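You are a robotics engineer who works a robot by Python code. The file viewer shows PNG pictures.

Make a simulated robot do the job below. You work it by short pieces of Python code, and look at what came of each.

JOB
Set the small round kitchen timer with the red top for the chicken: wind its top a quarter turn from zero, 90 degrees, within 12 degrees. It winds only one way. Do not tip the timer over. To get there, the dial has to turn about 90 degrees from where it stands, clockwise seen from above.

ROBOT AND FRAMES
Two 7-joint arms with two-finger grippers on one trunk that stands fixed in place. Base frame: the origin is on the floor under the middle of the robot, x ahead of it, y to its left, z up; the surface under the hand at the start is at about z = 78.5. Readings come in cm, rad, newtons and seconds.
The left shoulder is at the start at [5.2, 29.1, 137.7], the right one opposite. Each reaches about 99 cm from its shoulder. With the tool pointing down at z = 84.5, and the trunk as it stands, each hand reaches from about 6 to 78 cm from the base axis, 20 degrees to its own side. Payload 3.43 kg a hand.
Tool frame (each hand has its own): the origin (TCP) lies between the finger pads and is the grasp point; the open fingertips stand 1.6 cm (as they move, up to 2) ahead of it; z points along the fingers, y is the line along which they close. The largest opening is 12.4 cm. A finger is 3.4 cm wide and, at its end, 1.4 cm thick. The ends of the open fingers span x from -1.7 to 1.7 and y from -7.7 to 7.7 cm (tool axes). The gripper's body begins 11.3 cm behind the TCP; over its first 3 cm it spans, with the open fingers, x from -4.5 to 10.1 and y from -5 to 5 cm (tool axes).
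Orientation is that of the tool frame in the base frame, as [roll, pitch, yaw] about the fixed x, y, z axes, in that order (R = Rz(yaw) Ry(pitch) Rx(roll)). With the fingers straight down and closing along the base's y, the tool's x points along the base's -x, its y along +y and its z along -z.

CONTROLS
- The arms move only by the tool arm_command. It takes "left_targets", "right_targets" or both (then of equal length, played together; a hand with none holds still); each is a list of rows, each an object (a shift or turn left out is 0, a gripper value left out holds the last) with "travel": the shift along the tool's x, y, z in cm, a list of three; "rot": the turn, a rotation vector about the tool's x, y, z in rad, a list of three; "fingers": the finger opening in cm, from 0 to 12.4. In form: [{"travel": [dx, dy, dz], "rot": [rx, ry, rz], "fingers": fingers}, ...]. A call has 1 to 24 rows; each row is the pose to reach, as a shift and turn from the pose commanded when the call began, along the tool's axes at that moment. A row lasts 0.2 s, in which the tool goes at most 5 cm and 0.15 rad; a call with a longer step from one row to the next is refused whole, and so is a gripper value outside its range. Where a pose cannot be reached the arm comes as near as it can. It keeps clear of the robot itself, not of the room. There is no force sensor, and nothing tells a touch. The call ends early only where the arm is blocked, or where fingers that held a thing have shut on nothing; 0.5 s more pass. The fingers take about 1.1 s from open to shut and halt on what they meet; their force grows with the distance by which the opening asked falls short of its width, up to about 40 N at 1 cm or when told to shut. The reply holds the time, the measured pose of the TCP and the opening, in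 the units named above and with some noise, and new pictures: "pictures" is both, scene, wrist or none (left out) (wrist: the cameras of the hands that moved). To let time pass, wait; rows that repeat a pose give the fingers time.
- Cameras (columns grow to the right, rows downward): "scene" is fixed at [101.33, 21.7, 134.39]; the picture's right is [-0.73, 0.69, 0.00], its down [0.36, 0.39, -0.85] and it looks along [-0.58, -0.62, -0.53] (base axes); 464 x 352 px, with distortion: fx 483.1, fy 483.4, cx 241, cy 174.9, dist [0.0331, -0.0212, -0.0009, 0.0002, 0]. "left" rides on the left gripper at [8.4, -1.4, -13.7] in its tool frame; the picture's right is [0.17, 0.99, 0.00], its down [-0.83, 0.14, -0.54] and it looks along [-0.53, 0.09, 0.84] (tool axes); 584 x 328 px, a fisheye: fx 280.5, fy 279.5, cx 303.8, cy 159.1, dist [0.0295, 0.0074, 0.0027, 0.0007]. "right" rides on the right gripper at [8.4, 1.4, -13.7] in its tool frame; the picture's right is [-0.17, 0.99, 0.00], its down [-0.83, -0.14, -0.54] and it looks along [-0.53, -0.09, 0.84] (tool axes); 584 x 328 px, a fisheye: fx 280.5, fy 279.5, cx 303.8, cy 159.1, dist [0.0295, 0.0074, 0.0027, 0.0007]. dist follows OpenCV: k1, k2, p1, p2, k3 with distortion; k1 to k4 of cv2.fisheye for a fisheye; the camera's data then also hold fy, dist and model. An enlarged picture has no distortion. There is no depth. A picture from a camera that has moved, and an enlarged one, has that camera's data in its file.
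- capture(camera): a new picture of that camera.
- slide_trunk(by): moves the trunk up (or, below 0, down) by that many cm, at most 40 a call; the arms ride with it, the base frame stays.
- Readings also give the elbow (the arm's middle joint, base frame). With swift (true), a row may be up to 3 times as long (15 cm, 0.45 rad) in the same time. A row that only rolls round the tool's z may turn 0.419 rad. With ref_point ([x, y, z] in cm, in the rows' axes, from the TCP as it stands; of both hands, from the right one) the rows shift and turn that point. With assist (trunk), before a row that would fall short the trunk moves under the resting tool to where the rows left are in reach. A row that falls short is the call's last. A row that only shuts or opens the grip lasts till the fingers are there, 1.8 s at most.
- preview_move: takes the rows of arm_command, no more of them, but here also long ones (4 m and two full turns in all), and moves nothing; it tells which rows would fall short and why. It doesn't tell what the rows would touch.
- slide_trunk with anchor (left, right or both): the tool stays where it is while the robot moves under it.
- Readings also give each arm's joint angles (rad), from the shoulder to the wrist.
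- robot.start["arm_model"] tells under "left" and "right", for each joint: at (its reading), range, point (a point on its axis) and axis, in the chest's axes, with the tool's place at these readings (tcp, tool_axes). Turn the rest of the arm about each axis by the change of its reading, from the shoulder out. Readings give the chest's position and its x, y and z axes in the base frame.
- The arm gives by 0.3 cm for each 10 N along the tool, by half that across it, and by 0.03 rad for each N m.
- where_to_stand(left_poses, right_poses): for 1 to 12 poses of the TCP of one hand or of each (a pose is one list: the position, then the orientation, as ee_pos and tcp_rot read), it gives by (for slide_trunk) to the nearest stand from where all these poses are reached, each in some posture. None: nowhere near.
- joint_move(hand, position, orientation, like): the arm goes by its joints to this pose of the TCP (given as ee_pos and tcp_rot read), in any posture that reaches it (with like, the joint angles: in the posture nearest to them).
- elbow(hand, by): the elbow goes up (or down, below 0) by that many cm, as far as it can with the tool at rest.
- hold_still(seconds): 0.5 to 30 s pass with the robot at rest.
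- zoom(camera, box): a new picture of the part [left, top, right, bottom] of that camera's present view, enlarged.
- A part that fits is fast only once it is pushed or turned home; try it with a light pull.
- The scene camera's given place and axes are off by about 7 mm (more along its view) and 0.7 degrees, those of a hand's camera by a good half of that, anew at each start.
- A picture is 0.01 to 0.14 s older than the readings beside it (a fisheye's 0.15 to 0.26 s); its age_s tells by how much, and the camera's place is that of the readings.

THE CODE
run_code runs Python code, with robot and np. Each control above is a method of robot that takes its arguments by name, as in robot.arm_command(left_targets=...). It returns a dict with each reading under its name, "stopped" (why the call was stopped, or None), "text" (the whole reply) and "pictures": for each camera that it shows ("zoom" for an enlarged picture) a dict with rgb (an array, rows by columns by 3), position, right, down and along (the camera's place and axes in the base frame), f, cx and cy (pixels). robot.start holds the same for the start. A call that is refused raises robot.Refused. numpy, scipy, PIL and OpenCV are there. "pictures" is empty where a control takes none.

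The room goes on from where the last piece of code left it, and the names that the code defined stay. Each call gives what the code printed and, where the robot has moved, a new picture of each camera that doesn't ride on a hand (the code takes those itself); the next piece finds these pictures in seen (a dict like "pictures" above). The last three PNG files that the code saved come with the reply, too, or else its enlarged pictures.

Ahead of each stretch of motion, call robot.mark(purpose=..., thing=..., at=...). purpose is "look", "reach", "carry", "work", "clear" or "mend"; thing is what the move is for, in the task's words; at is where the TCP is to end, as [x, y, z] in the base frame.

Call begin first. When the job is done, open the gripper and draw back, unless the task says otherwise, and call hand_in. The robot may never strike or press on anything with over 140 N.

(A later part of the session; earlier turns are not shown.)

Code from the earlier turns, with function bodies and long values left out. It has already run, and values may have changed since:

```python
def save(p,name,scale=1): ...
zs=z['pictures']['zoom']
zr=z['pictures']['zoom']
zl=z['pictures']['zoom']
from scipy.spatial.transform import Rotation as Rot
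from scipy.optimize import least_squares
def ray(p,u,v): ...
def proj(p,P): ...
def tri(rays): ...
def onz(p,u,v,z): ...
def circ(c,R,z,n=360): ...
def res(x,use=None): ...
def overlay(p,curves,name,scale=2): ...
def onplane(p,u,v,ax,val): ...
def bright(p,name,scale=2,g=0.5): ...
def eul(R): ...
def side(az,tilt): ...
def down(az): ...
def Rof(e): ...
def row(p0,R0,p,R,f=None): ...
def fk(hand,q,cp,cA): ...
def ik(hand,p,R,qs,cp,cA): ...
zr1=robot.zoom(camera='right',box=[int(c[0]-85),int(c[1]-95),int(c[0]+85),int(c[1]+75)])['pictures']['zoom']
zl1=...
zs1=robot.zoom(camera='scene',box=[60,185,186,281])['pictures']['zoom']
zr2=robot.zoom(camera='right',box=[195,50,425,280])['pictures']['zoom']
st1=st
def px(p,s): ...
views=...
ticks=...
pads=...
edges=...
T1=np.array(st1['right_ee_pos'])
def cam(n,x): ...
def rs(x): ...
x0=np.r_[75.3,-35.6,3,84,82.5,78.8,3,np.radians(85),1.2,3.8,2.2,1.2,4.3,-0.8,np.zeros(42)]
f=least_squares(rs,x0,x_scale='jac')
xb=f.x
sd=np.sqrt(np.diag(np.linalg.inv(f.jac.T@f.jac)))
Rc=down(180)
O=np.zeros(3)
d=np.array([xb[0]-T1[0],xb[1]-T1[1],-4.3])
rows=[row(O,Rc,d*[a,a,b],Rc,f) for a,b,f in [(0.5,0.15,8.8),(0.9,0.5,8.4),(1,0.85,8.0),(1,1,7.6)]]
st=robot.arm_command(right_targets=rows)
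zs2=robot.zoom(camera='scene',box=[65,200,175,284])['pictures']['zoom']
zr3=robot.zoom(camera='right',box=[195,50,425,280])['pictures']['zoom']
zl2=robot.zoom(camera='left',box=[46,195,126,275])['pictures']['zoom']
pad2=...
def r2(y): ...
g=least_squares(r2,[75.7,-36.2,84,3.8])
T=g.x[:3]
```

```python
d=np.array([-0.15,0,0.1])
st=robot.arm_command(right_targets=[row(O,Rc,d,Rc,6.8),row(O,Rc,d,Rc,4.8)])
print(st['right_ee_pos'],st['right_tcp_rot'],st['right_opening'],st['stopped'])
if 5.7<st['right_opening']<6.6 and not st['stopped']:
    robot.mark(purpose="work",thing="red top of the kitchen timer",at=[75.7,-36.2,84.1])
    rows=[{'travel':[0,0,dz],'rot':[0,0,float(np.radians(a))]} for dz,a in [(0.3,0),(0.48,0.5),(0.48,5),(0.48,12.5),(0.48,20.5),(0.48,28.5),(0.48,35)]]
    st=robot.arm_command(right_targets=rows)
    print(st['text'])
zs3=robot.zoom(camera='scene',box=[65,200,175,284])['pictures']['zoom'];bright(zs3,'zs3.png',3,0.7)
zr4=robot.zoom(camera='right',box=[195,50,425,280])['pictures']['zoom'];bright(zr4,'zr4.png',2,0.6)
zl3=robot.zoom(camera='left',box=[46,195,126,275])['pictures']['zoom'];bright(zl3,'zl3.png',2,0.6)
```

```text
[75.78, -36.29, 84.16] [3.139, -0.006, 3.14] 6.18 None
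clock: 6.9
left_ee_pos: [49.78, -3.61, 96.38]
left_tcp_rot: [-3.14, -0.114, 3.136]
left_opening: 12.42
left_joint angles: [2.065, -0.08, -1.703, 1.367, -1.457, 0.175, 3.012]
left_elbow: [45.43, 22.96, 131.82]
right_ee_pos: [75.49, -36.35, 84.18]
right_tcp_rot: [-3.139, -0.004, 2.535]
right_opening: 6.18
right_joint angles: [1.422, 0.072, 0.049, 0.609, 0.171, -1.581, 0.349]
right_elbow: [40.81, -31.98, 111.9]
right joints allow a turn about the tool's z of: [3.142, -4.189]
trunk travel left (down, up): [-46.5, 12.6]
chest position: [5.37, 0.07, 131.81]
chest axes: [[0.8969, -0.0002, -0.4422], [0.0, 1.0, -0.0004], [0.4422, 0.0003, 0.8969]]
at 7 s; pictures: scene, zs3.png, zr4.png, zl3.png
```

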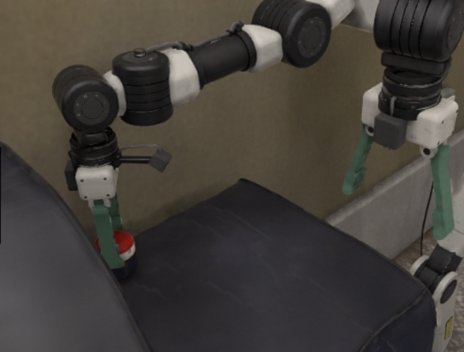

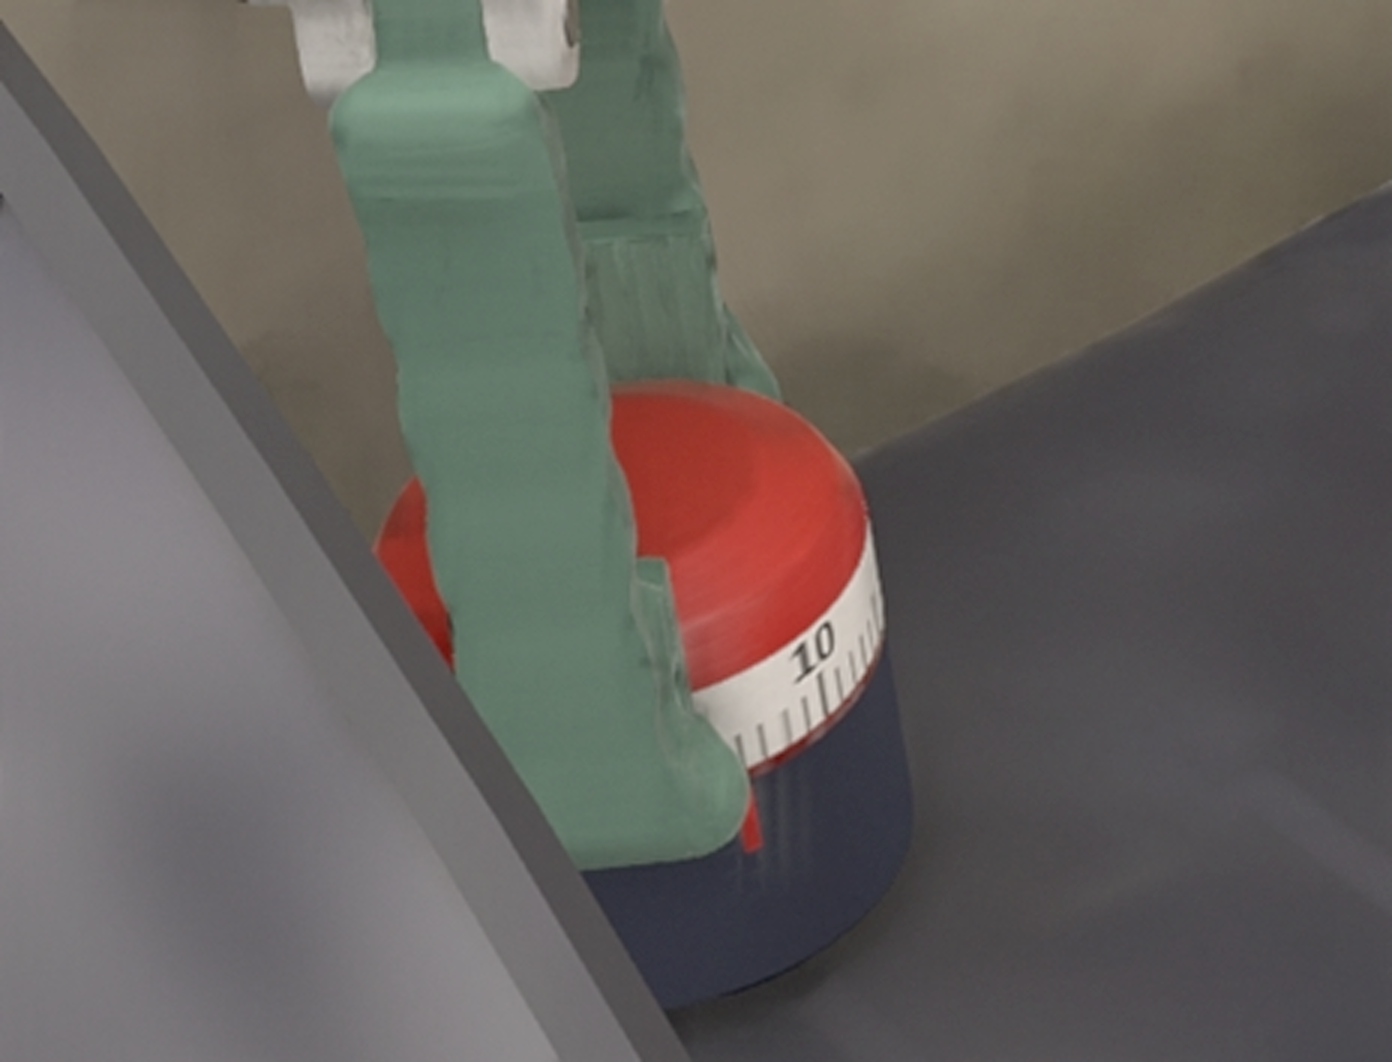

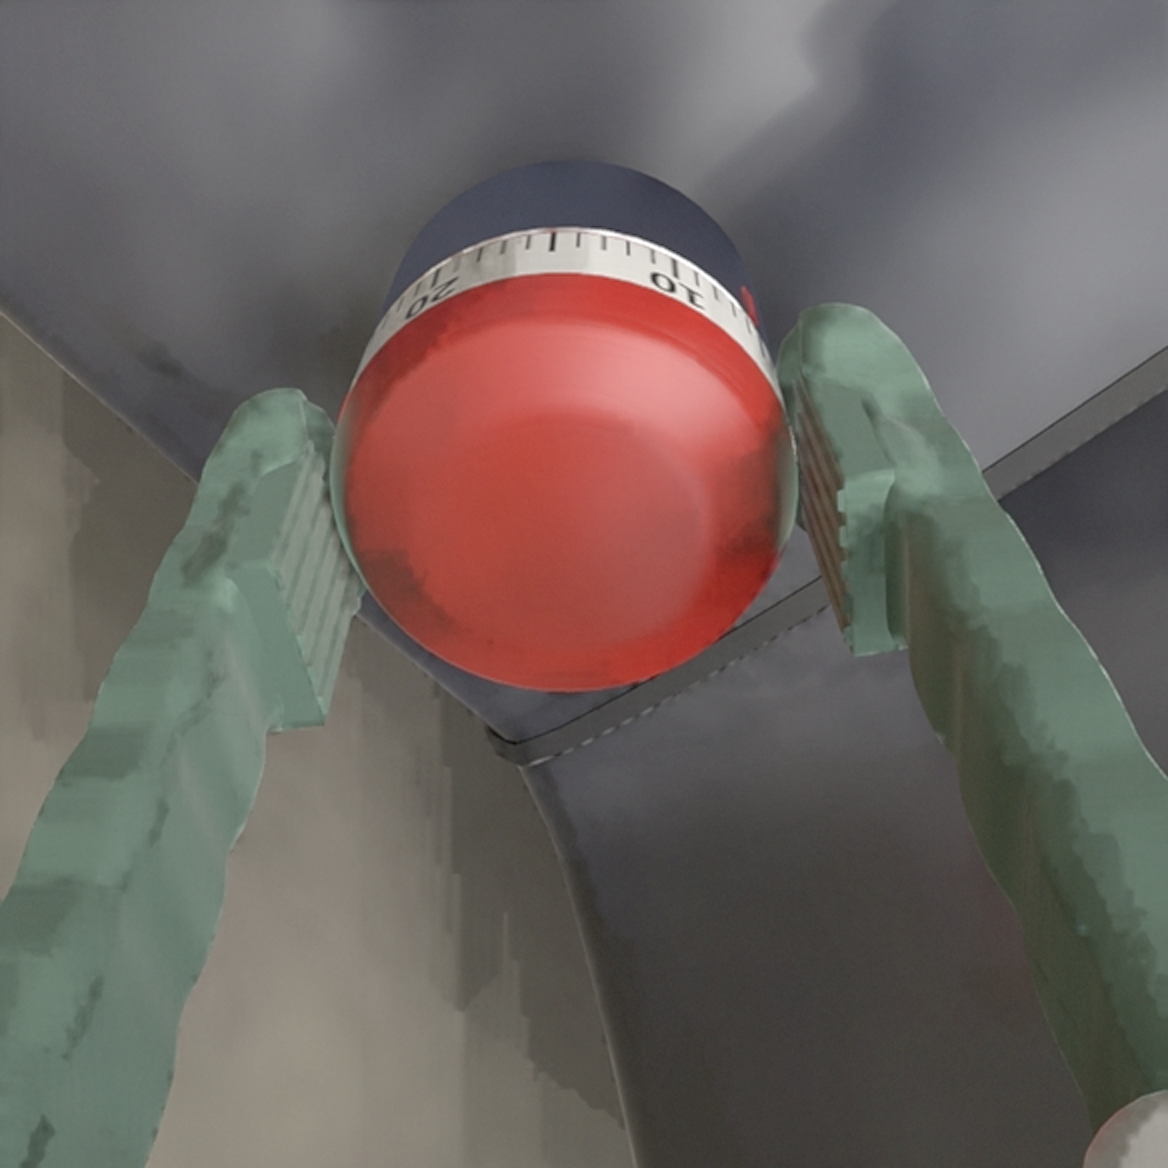

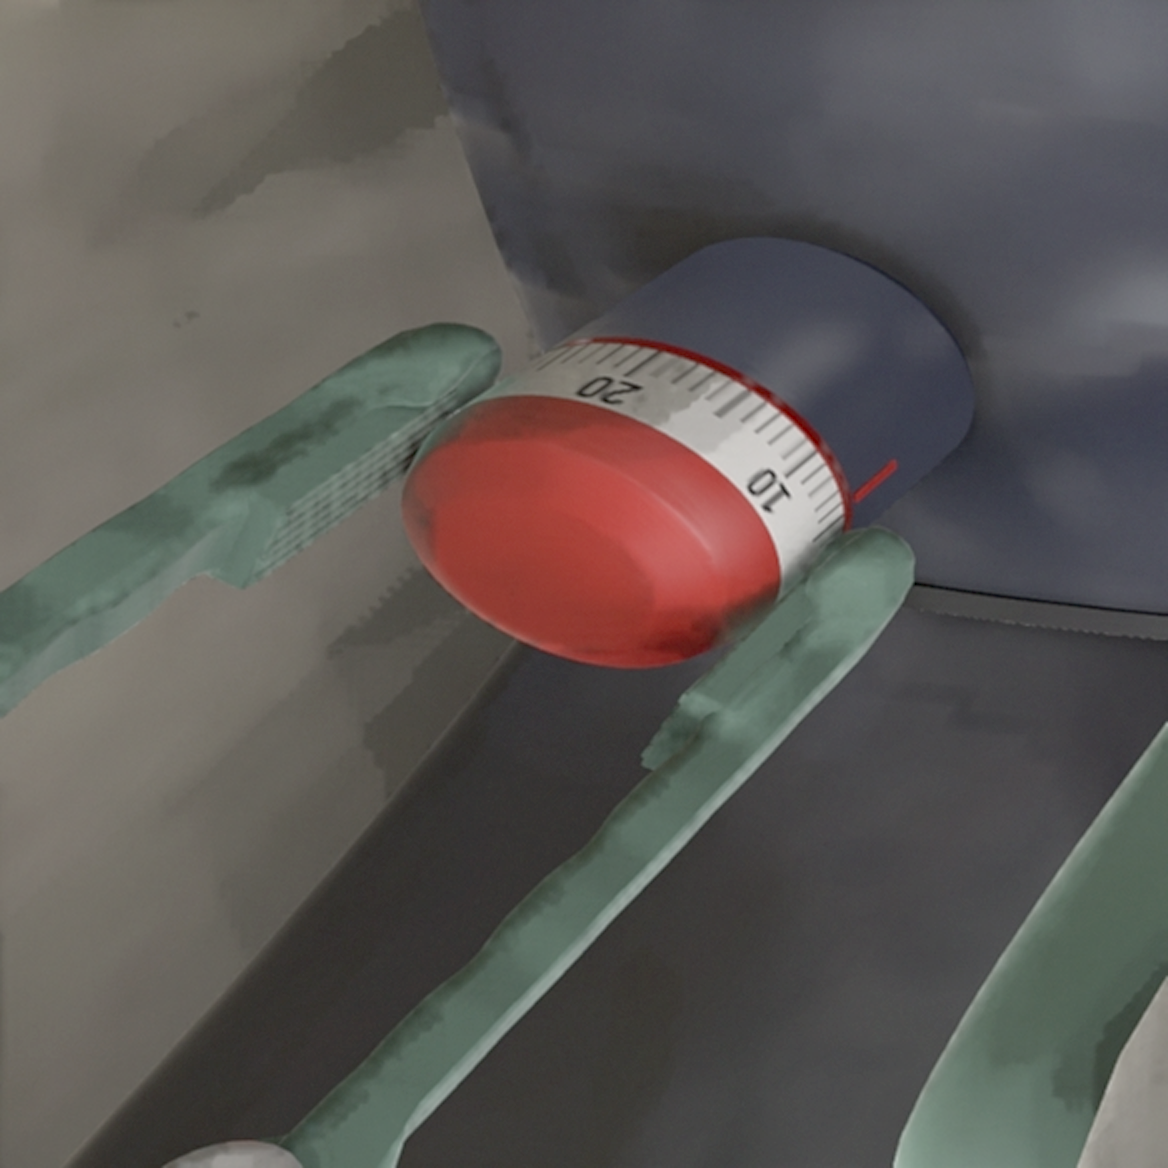

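```python
pts=fk('right',np.array(st['right_joint angles']),np.array(st['chest position']),st['chest axes'])[2]
print(pts[3:])
rows=[{'rot':[0,0,float(np.radians(a))]} for a in (5,12.5,20.5,28.5,36.5,44.5,51.5,55.5)]
pv=robot.preview_move(right_targets=rows)['text'];print(pv)
if pts[4][1]>pts[5][1] and 'every row' in pv:
    robot.mark(purpose="work",thing="red top of the kitchen timer",at=[75.7,-36.2,84.1])
    st=robot.arm_command(right_targets=rows)
    print(st['text'])
zs4=robot.zoom(camera='scene',box=[80,220,160,290])['pictures']['zoom'];bright(zs4,'zs4.png',3,0.7)
zr5=robot.zoom(camera='right',box=[235,65,385,215])['pictures']['zoom'];bright(zr5,'zr5.png',2,0.6)
zl4=robot.zoom(camera='left',box=[46,195,126,275])['pictures']['zoom'];bright(zl4,'zl4.png',2,0.6)
```

```text
[array([ 40.51, -31.97, 111.7 ]), array([ 67.91, -34.36, 108.59]), array([ 75.67, -36.41, 108.62]), array([ 75.63, -36.4 , 103.12])]
every row is in reach
clock: 8.9
left_ee_pos: [49.78, -3.61, 96.39]
left_tcp_rot: [-3.14, -0.114, 3.136]
left_opening: 12.42
left_joint angles: [2.065, -0.08, -1.703, 1.367, -1.457, 0.175, 3.012]
left_elbow: [45.43, 22.96, 131.82]
right_ee_pos: [75.68, -36.33, 84.11]
right_tcp_rot: [-3.13, -0.005, 1.57]
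right_opening: 6.18
right_joint angles: [1.51, 0.026, 0.068, 0.443, 0.588, -1.492, 0.929]
right_elbow: [42.28, -30.29, 114.79]
right joints allow a turn about the tool's z of: [2.094, -5.061]
trunk travel left (down, up): [-46.5, 12.6]
chest position: [5.37, 0.07, 131.81]
chest axes: [[0.8969, -0.0001, -0.4422], [0.0, 1.0, -0.0003], [0.4422, 0.0003, 0.8969]]
at 9 s; pictures: scene, zs4.png, zr5.png, zl4.png
```

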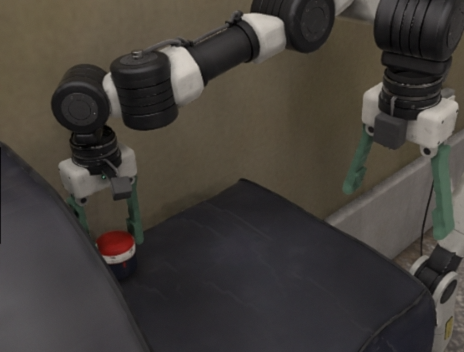

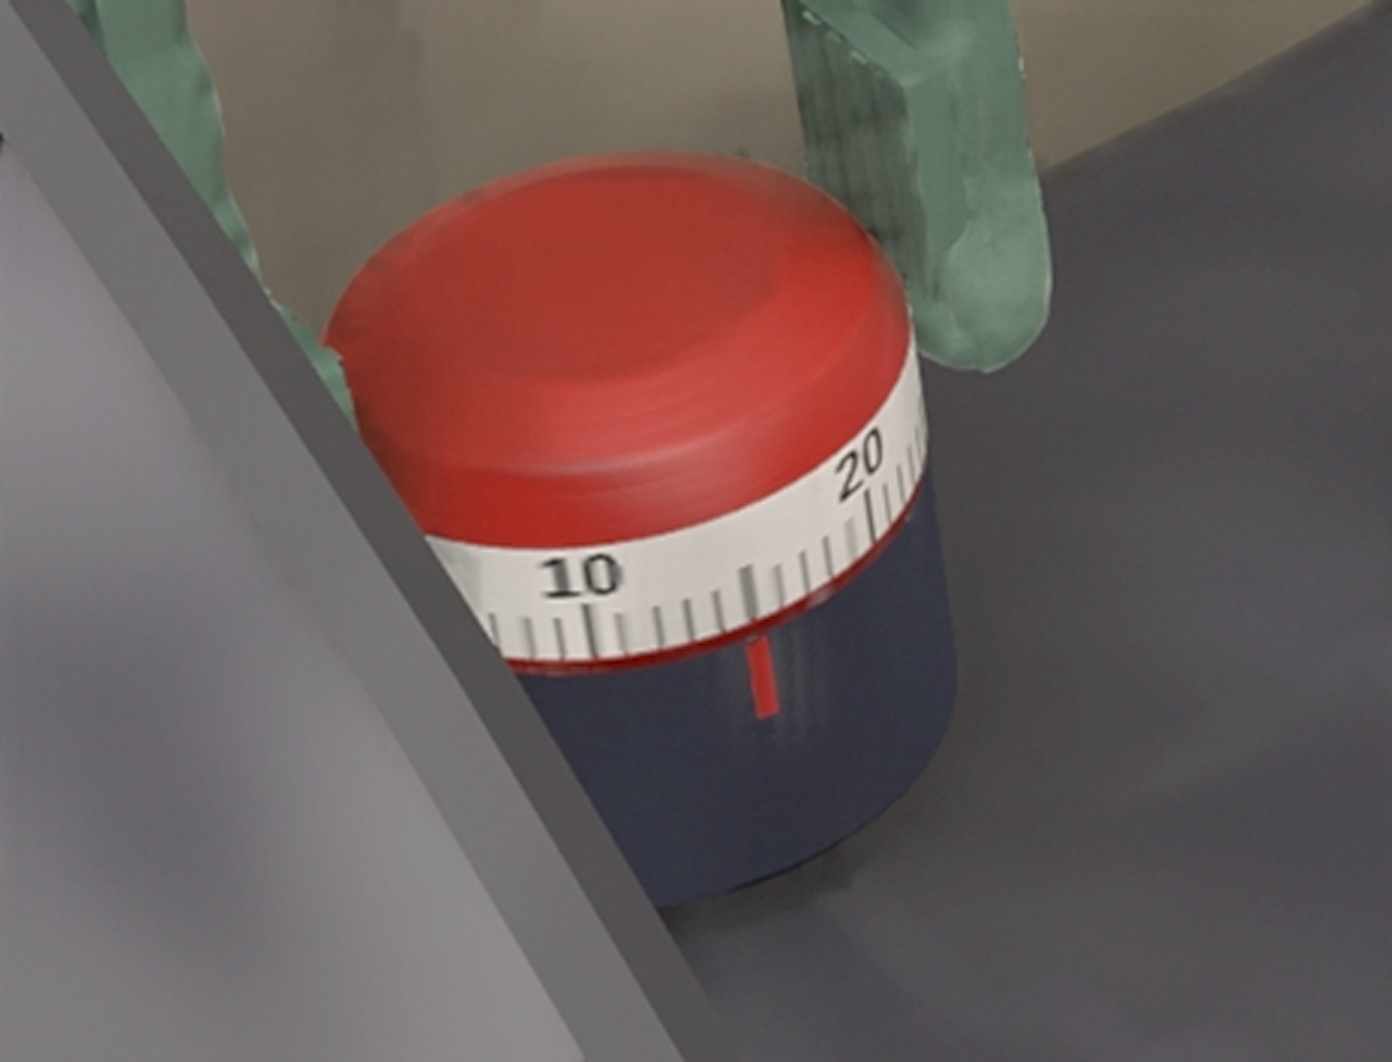

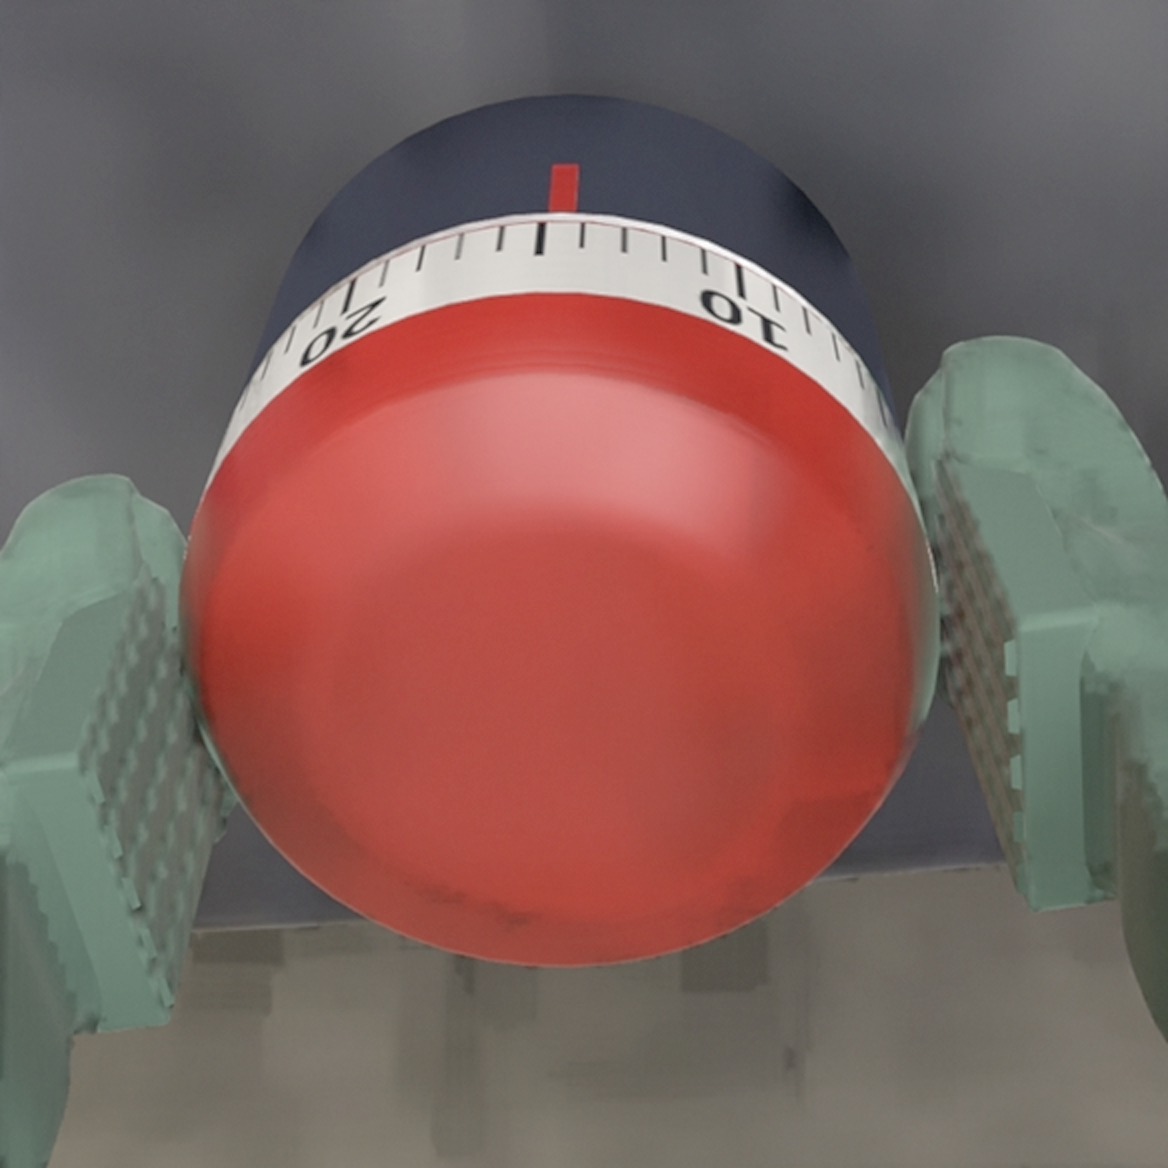

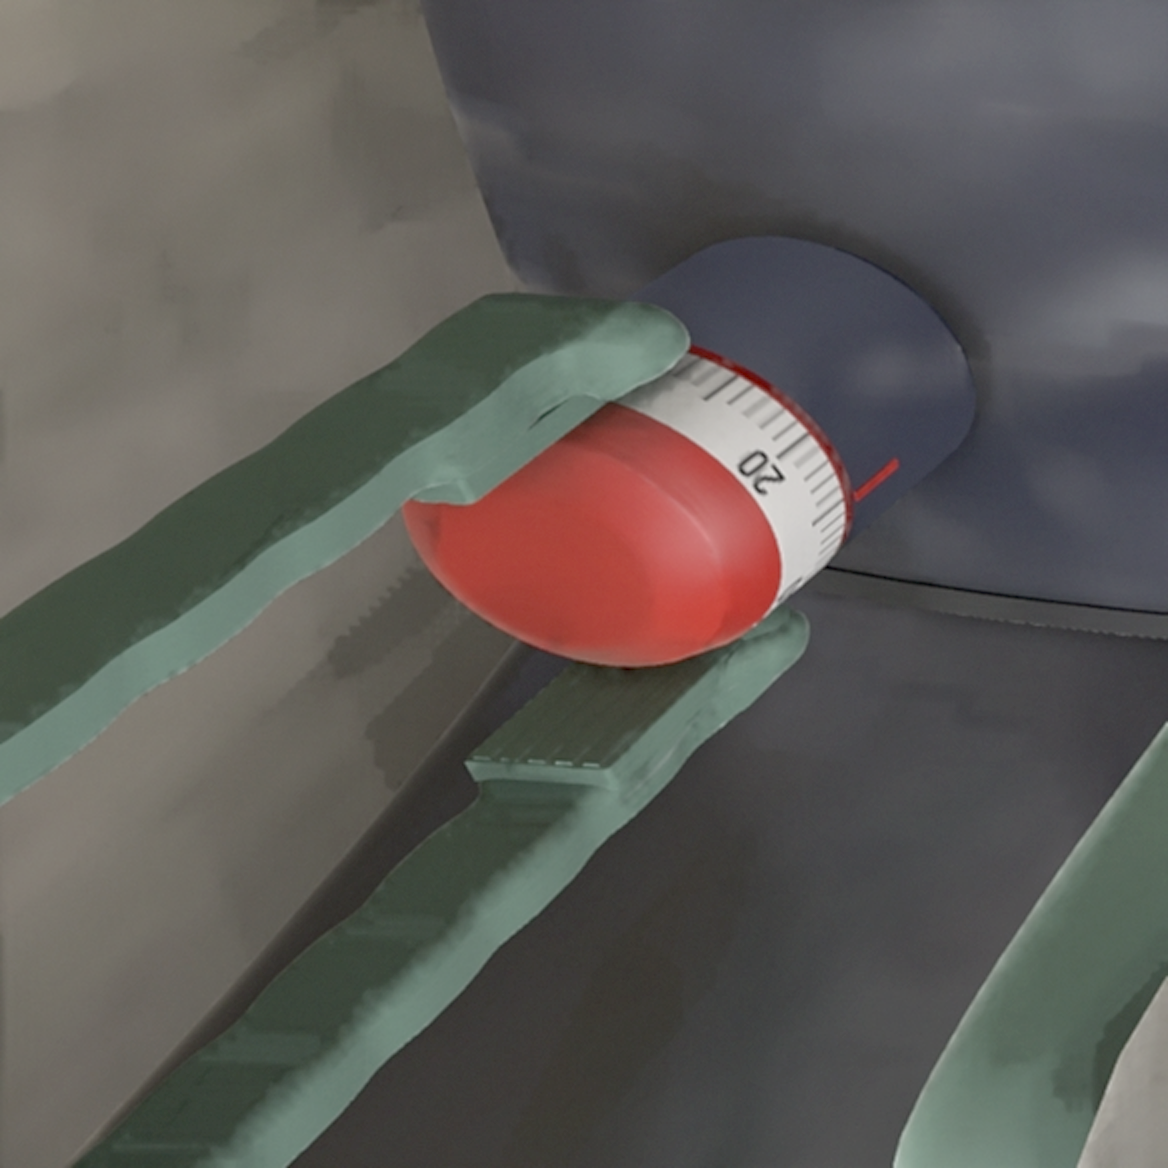

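```python
Rn=down(89.5);pn=np.array(st['right_ee_pos'])
way=[([0,0,0.45],None),([0,0,0.45],8.8),([0,0,2.0],8.8),([0,0.1,4.8],8.8),([-0.5,1.2,7.6],9.6),([-1.3,3.2,9.8],11.0),([-1.8,4.8,10.8],12.4),([-2,5.3,11],12.4)]
rows=[row(O,Rn,d,Rn,f) for d,f in way]
pv=robot.preview_move(right_targets=rows)['text'];print(pv)
if 'every row' in pv:
    robot.mark(purpose="clear",thing="kitchen timer",at=[float(v) for v in pn+[-2,5.3,10.55]])
    st=robot.arm_command(right_targets=rows)
    print(st['text'])
    zs5=robot.zoom(camera='scene',box=[80,220,160,290])['pictures']['zoom'];bright(zs5,'zs5.png',3,0.7)
    p=robot.capture(camera='right')['pictures']['right'];c=proj(p,[75.7,-36.2,82.5])[0]
    zr6=robot.zoom(camera='right',box=[int(c[0]-50),int(c[1]-50),int(c[0]+50),int(c[1]+50)])['pictures']['zoom'];bright(zr6,'zr6.png',2,0.6)
```

```text
every row is in reach
clock: 11.4
left_ee_pos: [49.82, -3.59, 96.35]
left_tcp_rot: [-3.14, -0.116, 3.136]
left_opening: 12.42
left_joint angles: [2.063, -0.079, -1.705, 1.368, -1.457, 0.173, 3.012]
left_elbow: [45.43, 22.96, 131.82]
right_ee_pos: [73.68, -30.97, 94.69]
right_tcp_rot: [-3.138, 0.003, 1.561]
right_opening: 12.36
right_joint angles: [1.436, 0.068, -0.305, 0.888, 0.836, -1.963, 0.902]
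right_elbow: [40.89, -31.1, 112.14]
right joints allow a turn about the tool's z of: [2.618, -1.222]
trunk travel left (down, up): [-46.5, 12.6]
chest position: [5.54, 0.08, 131.89]
chest axes: [[0.897, 0.0001, -0.4419], [0.0, 1.0, 0.0001], [0.4419, -0.0001, 0.897]]
at 11 s; pictures: scene, zs5.png, zr6.png
```

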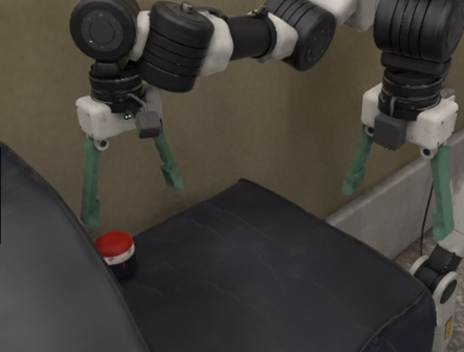

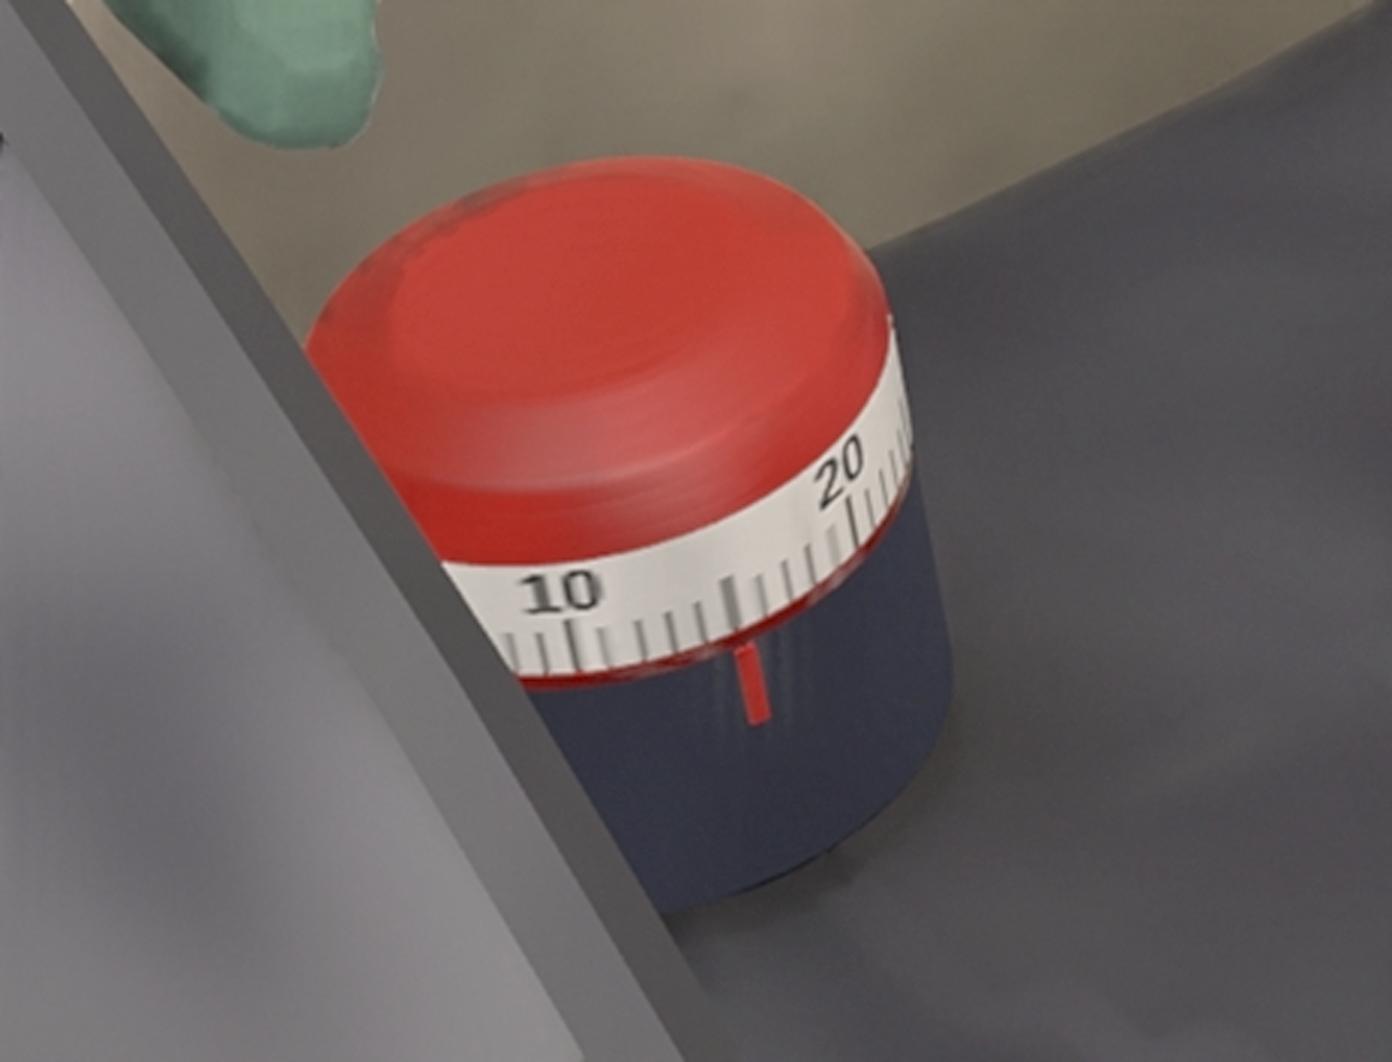

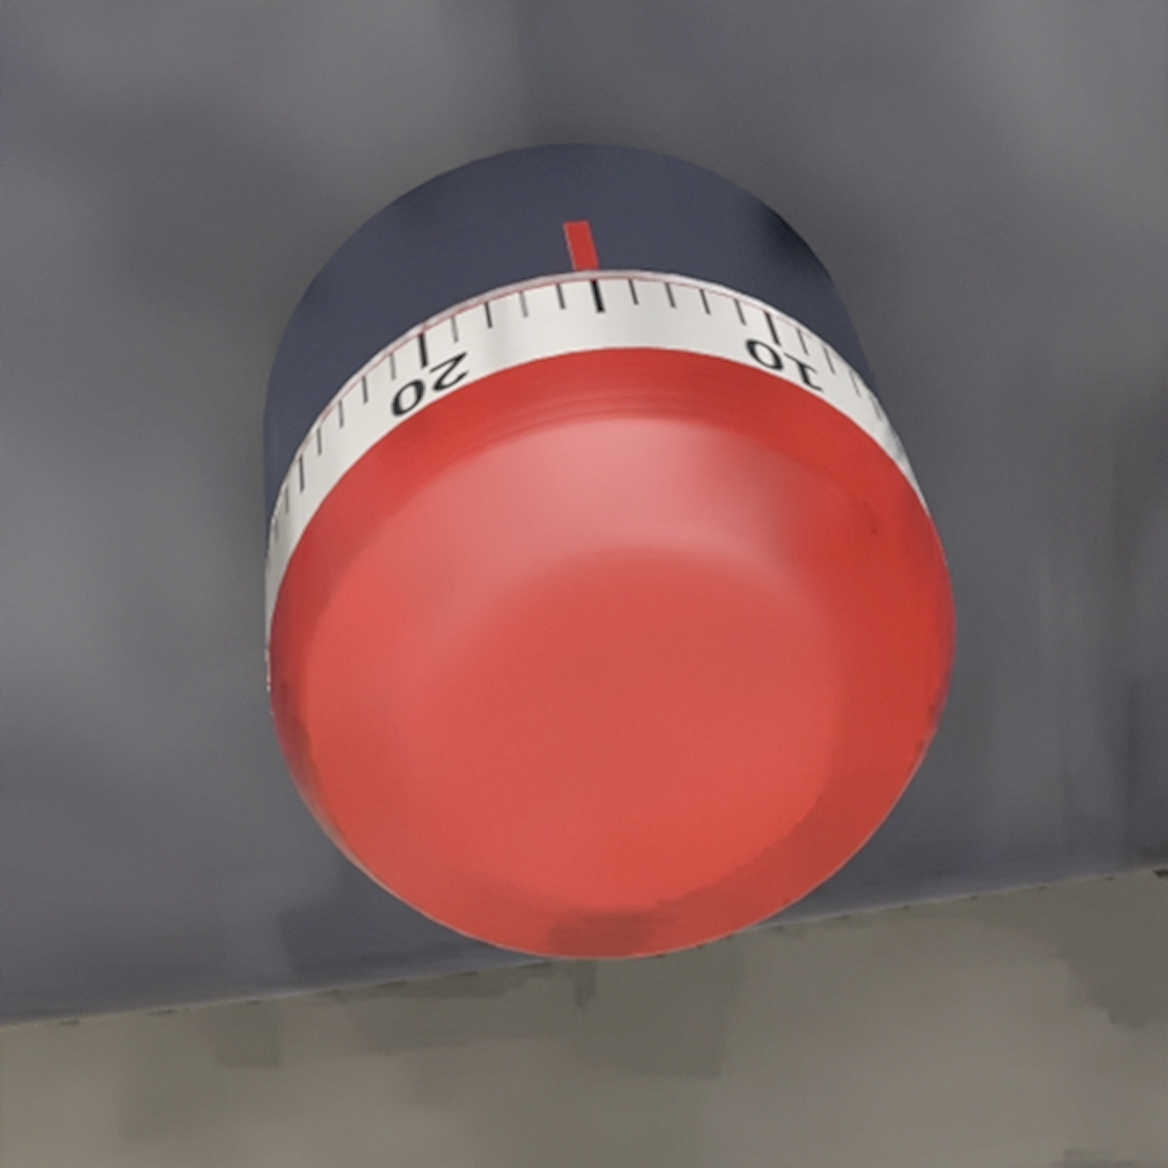

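Request:
hand_in()

```text
Handed in.
```

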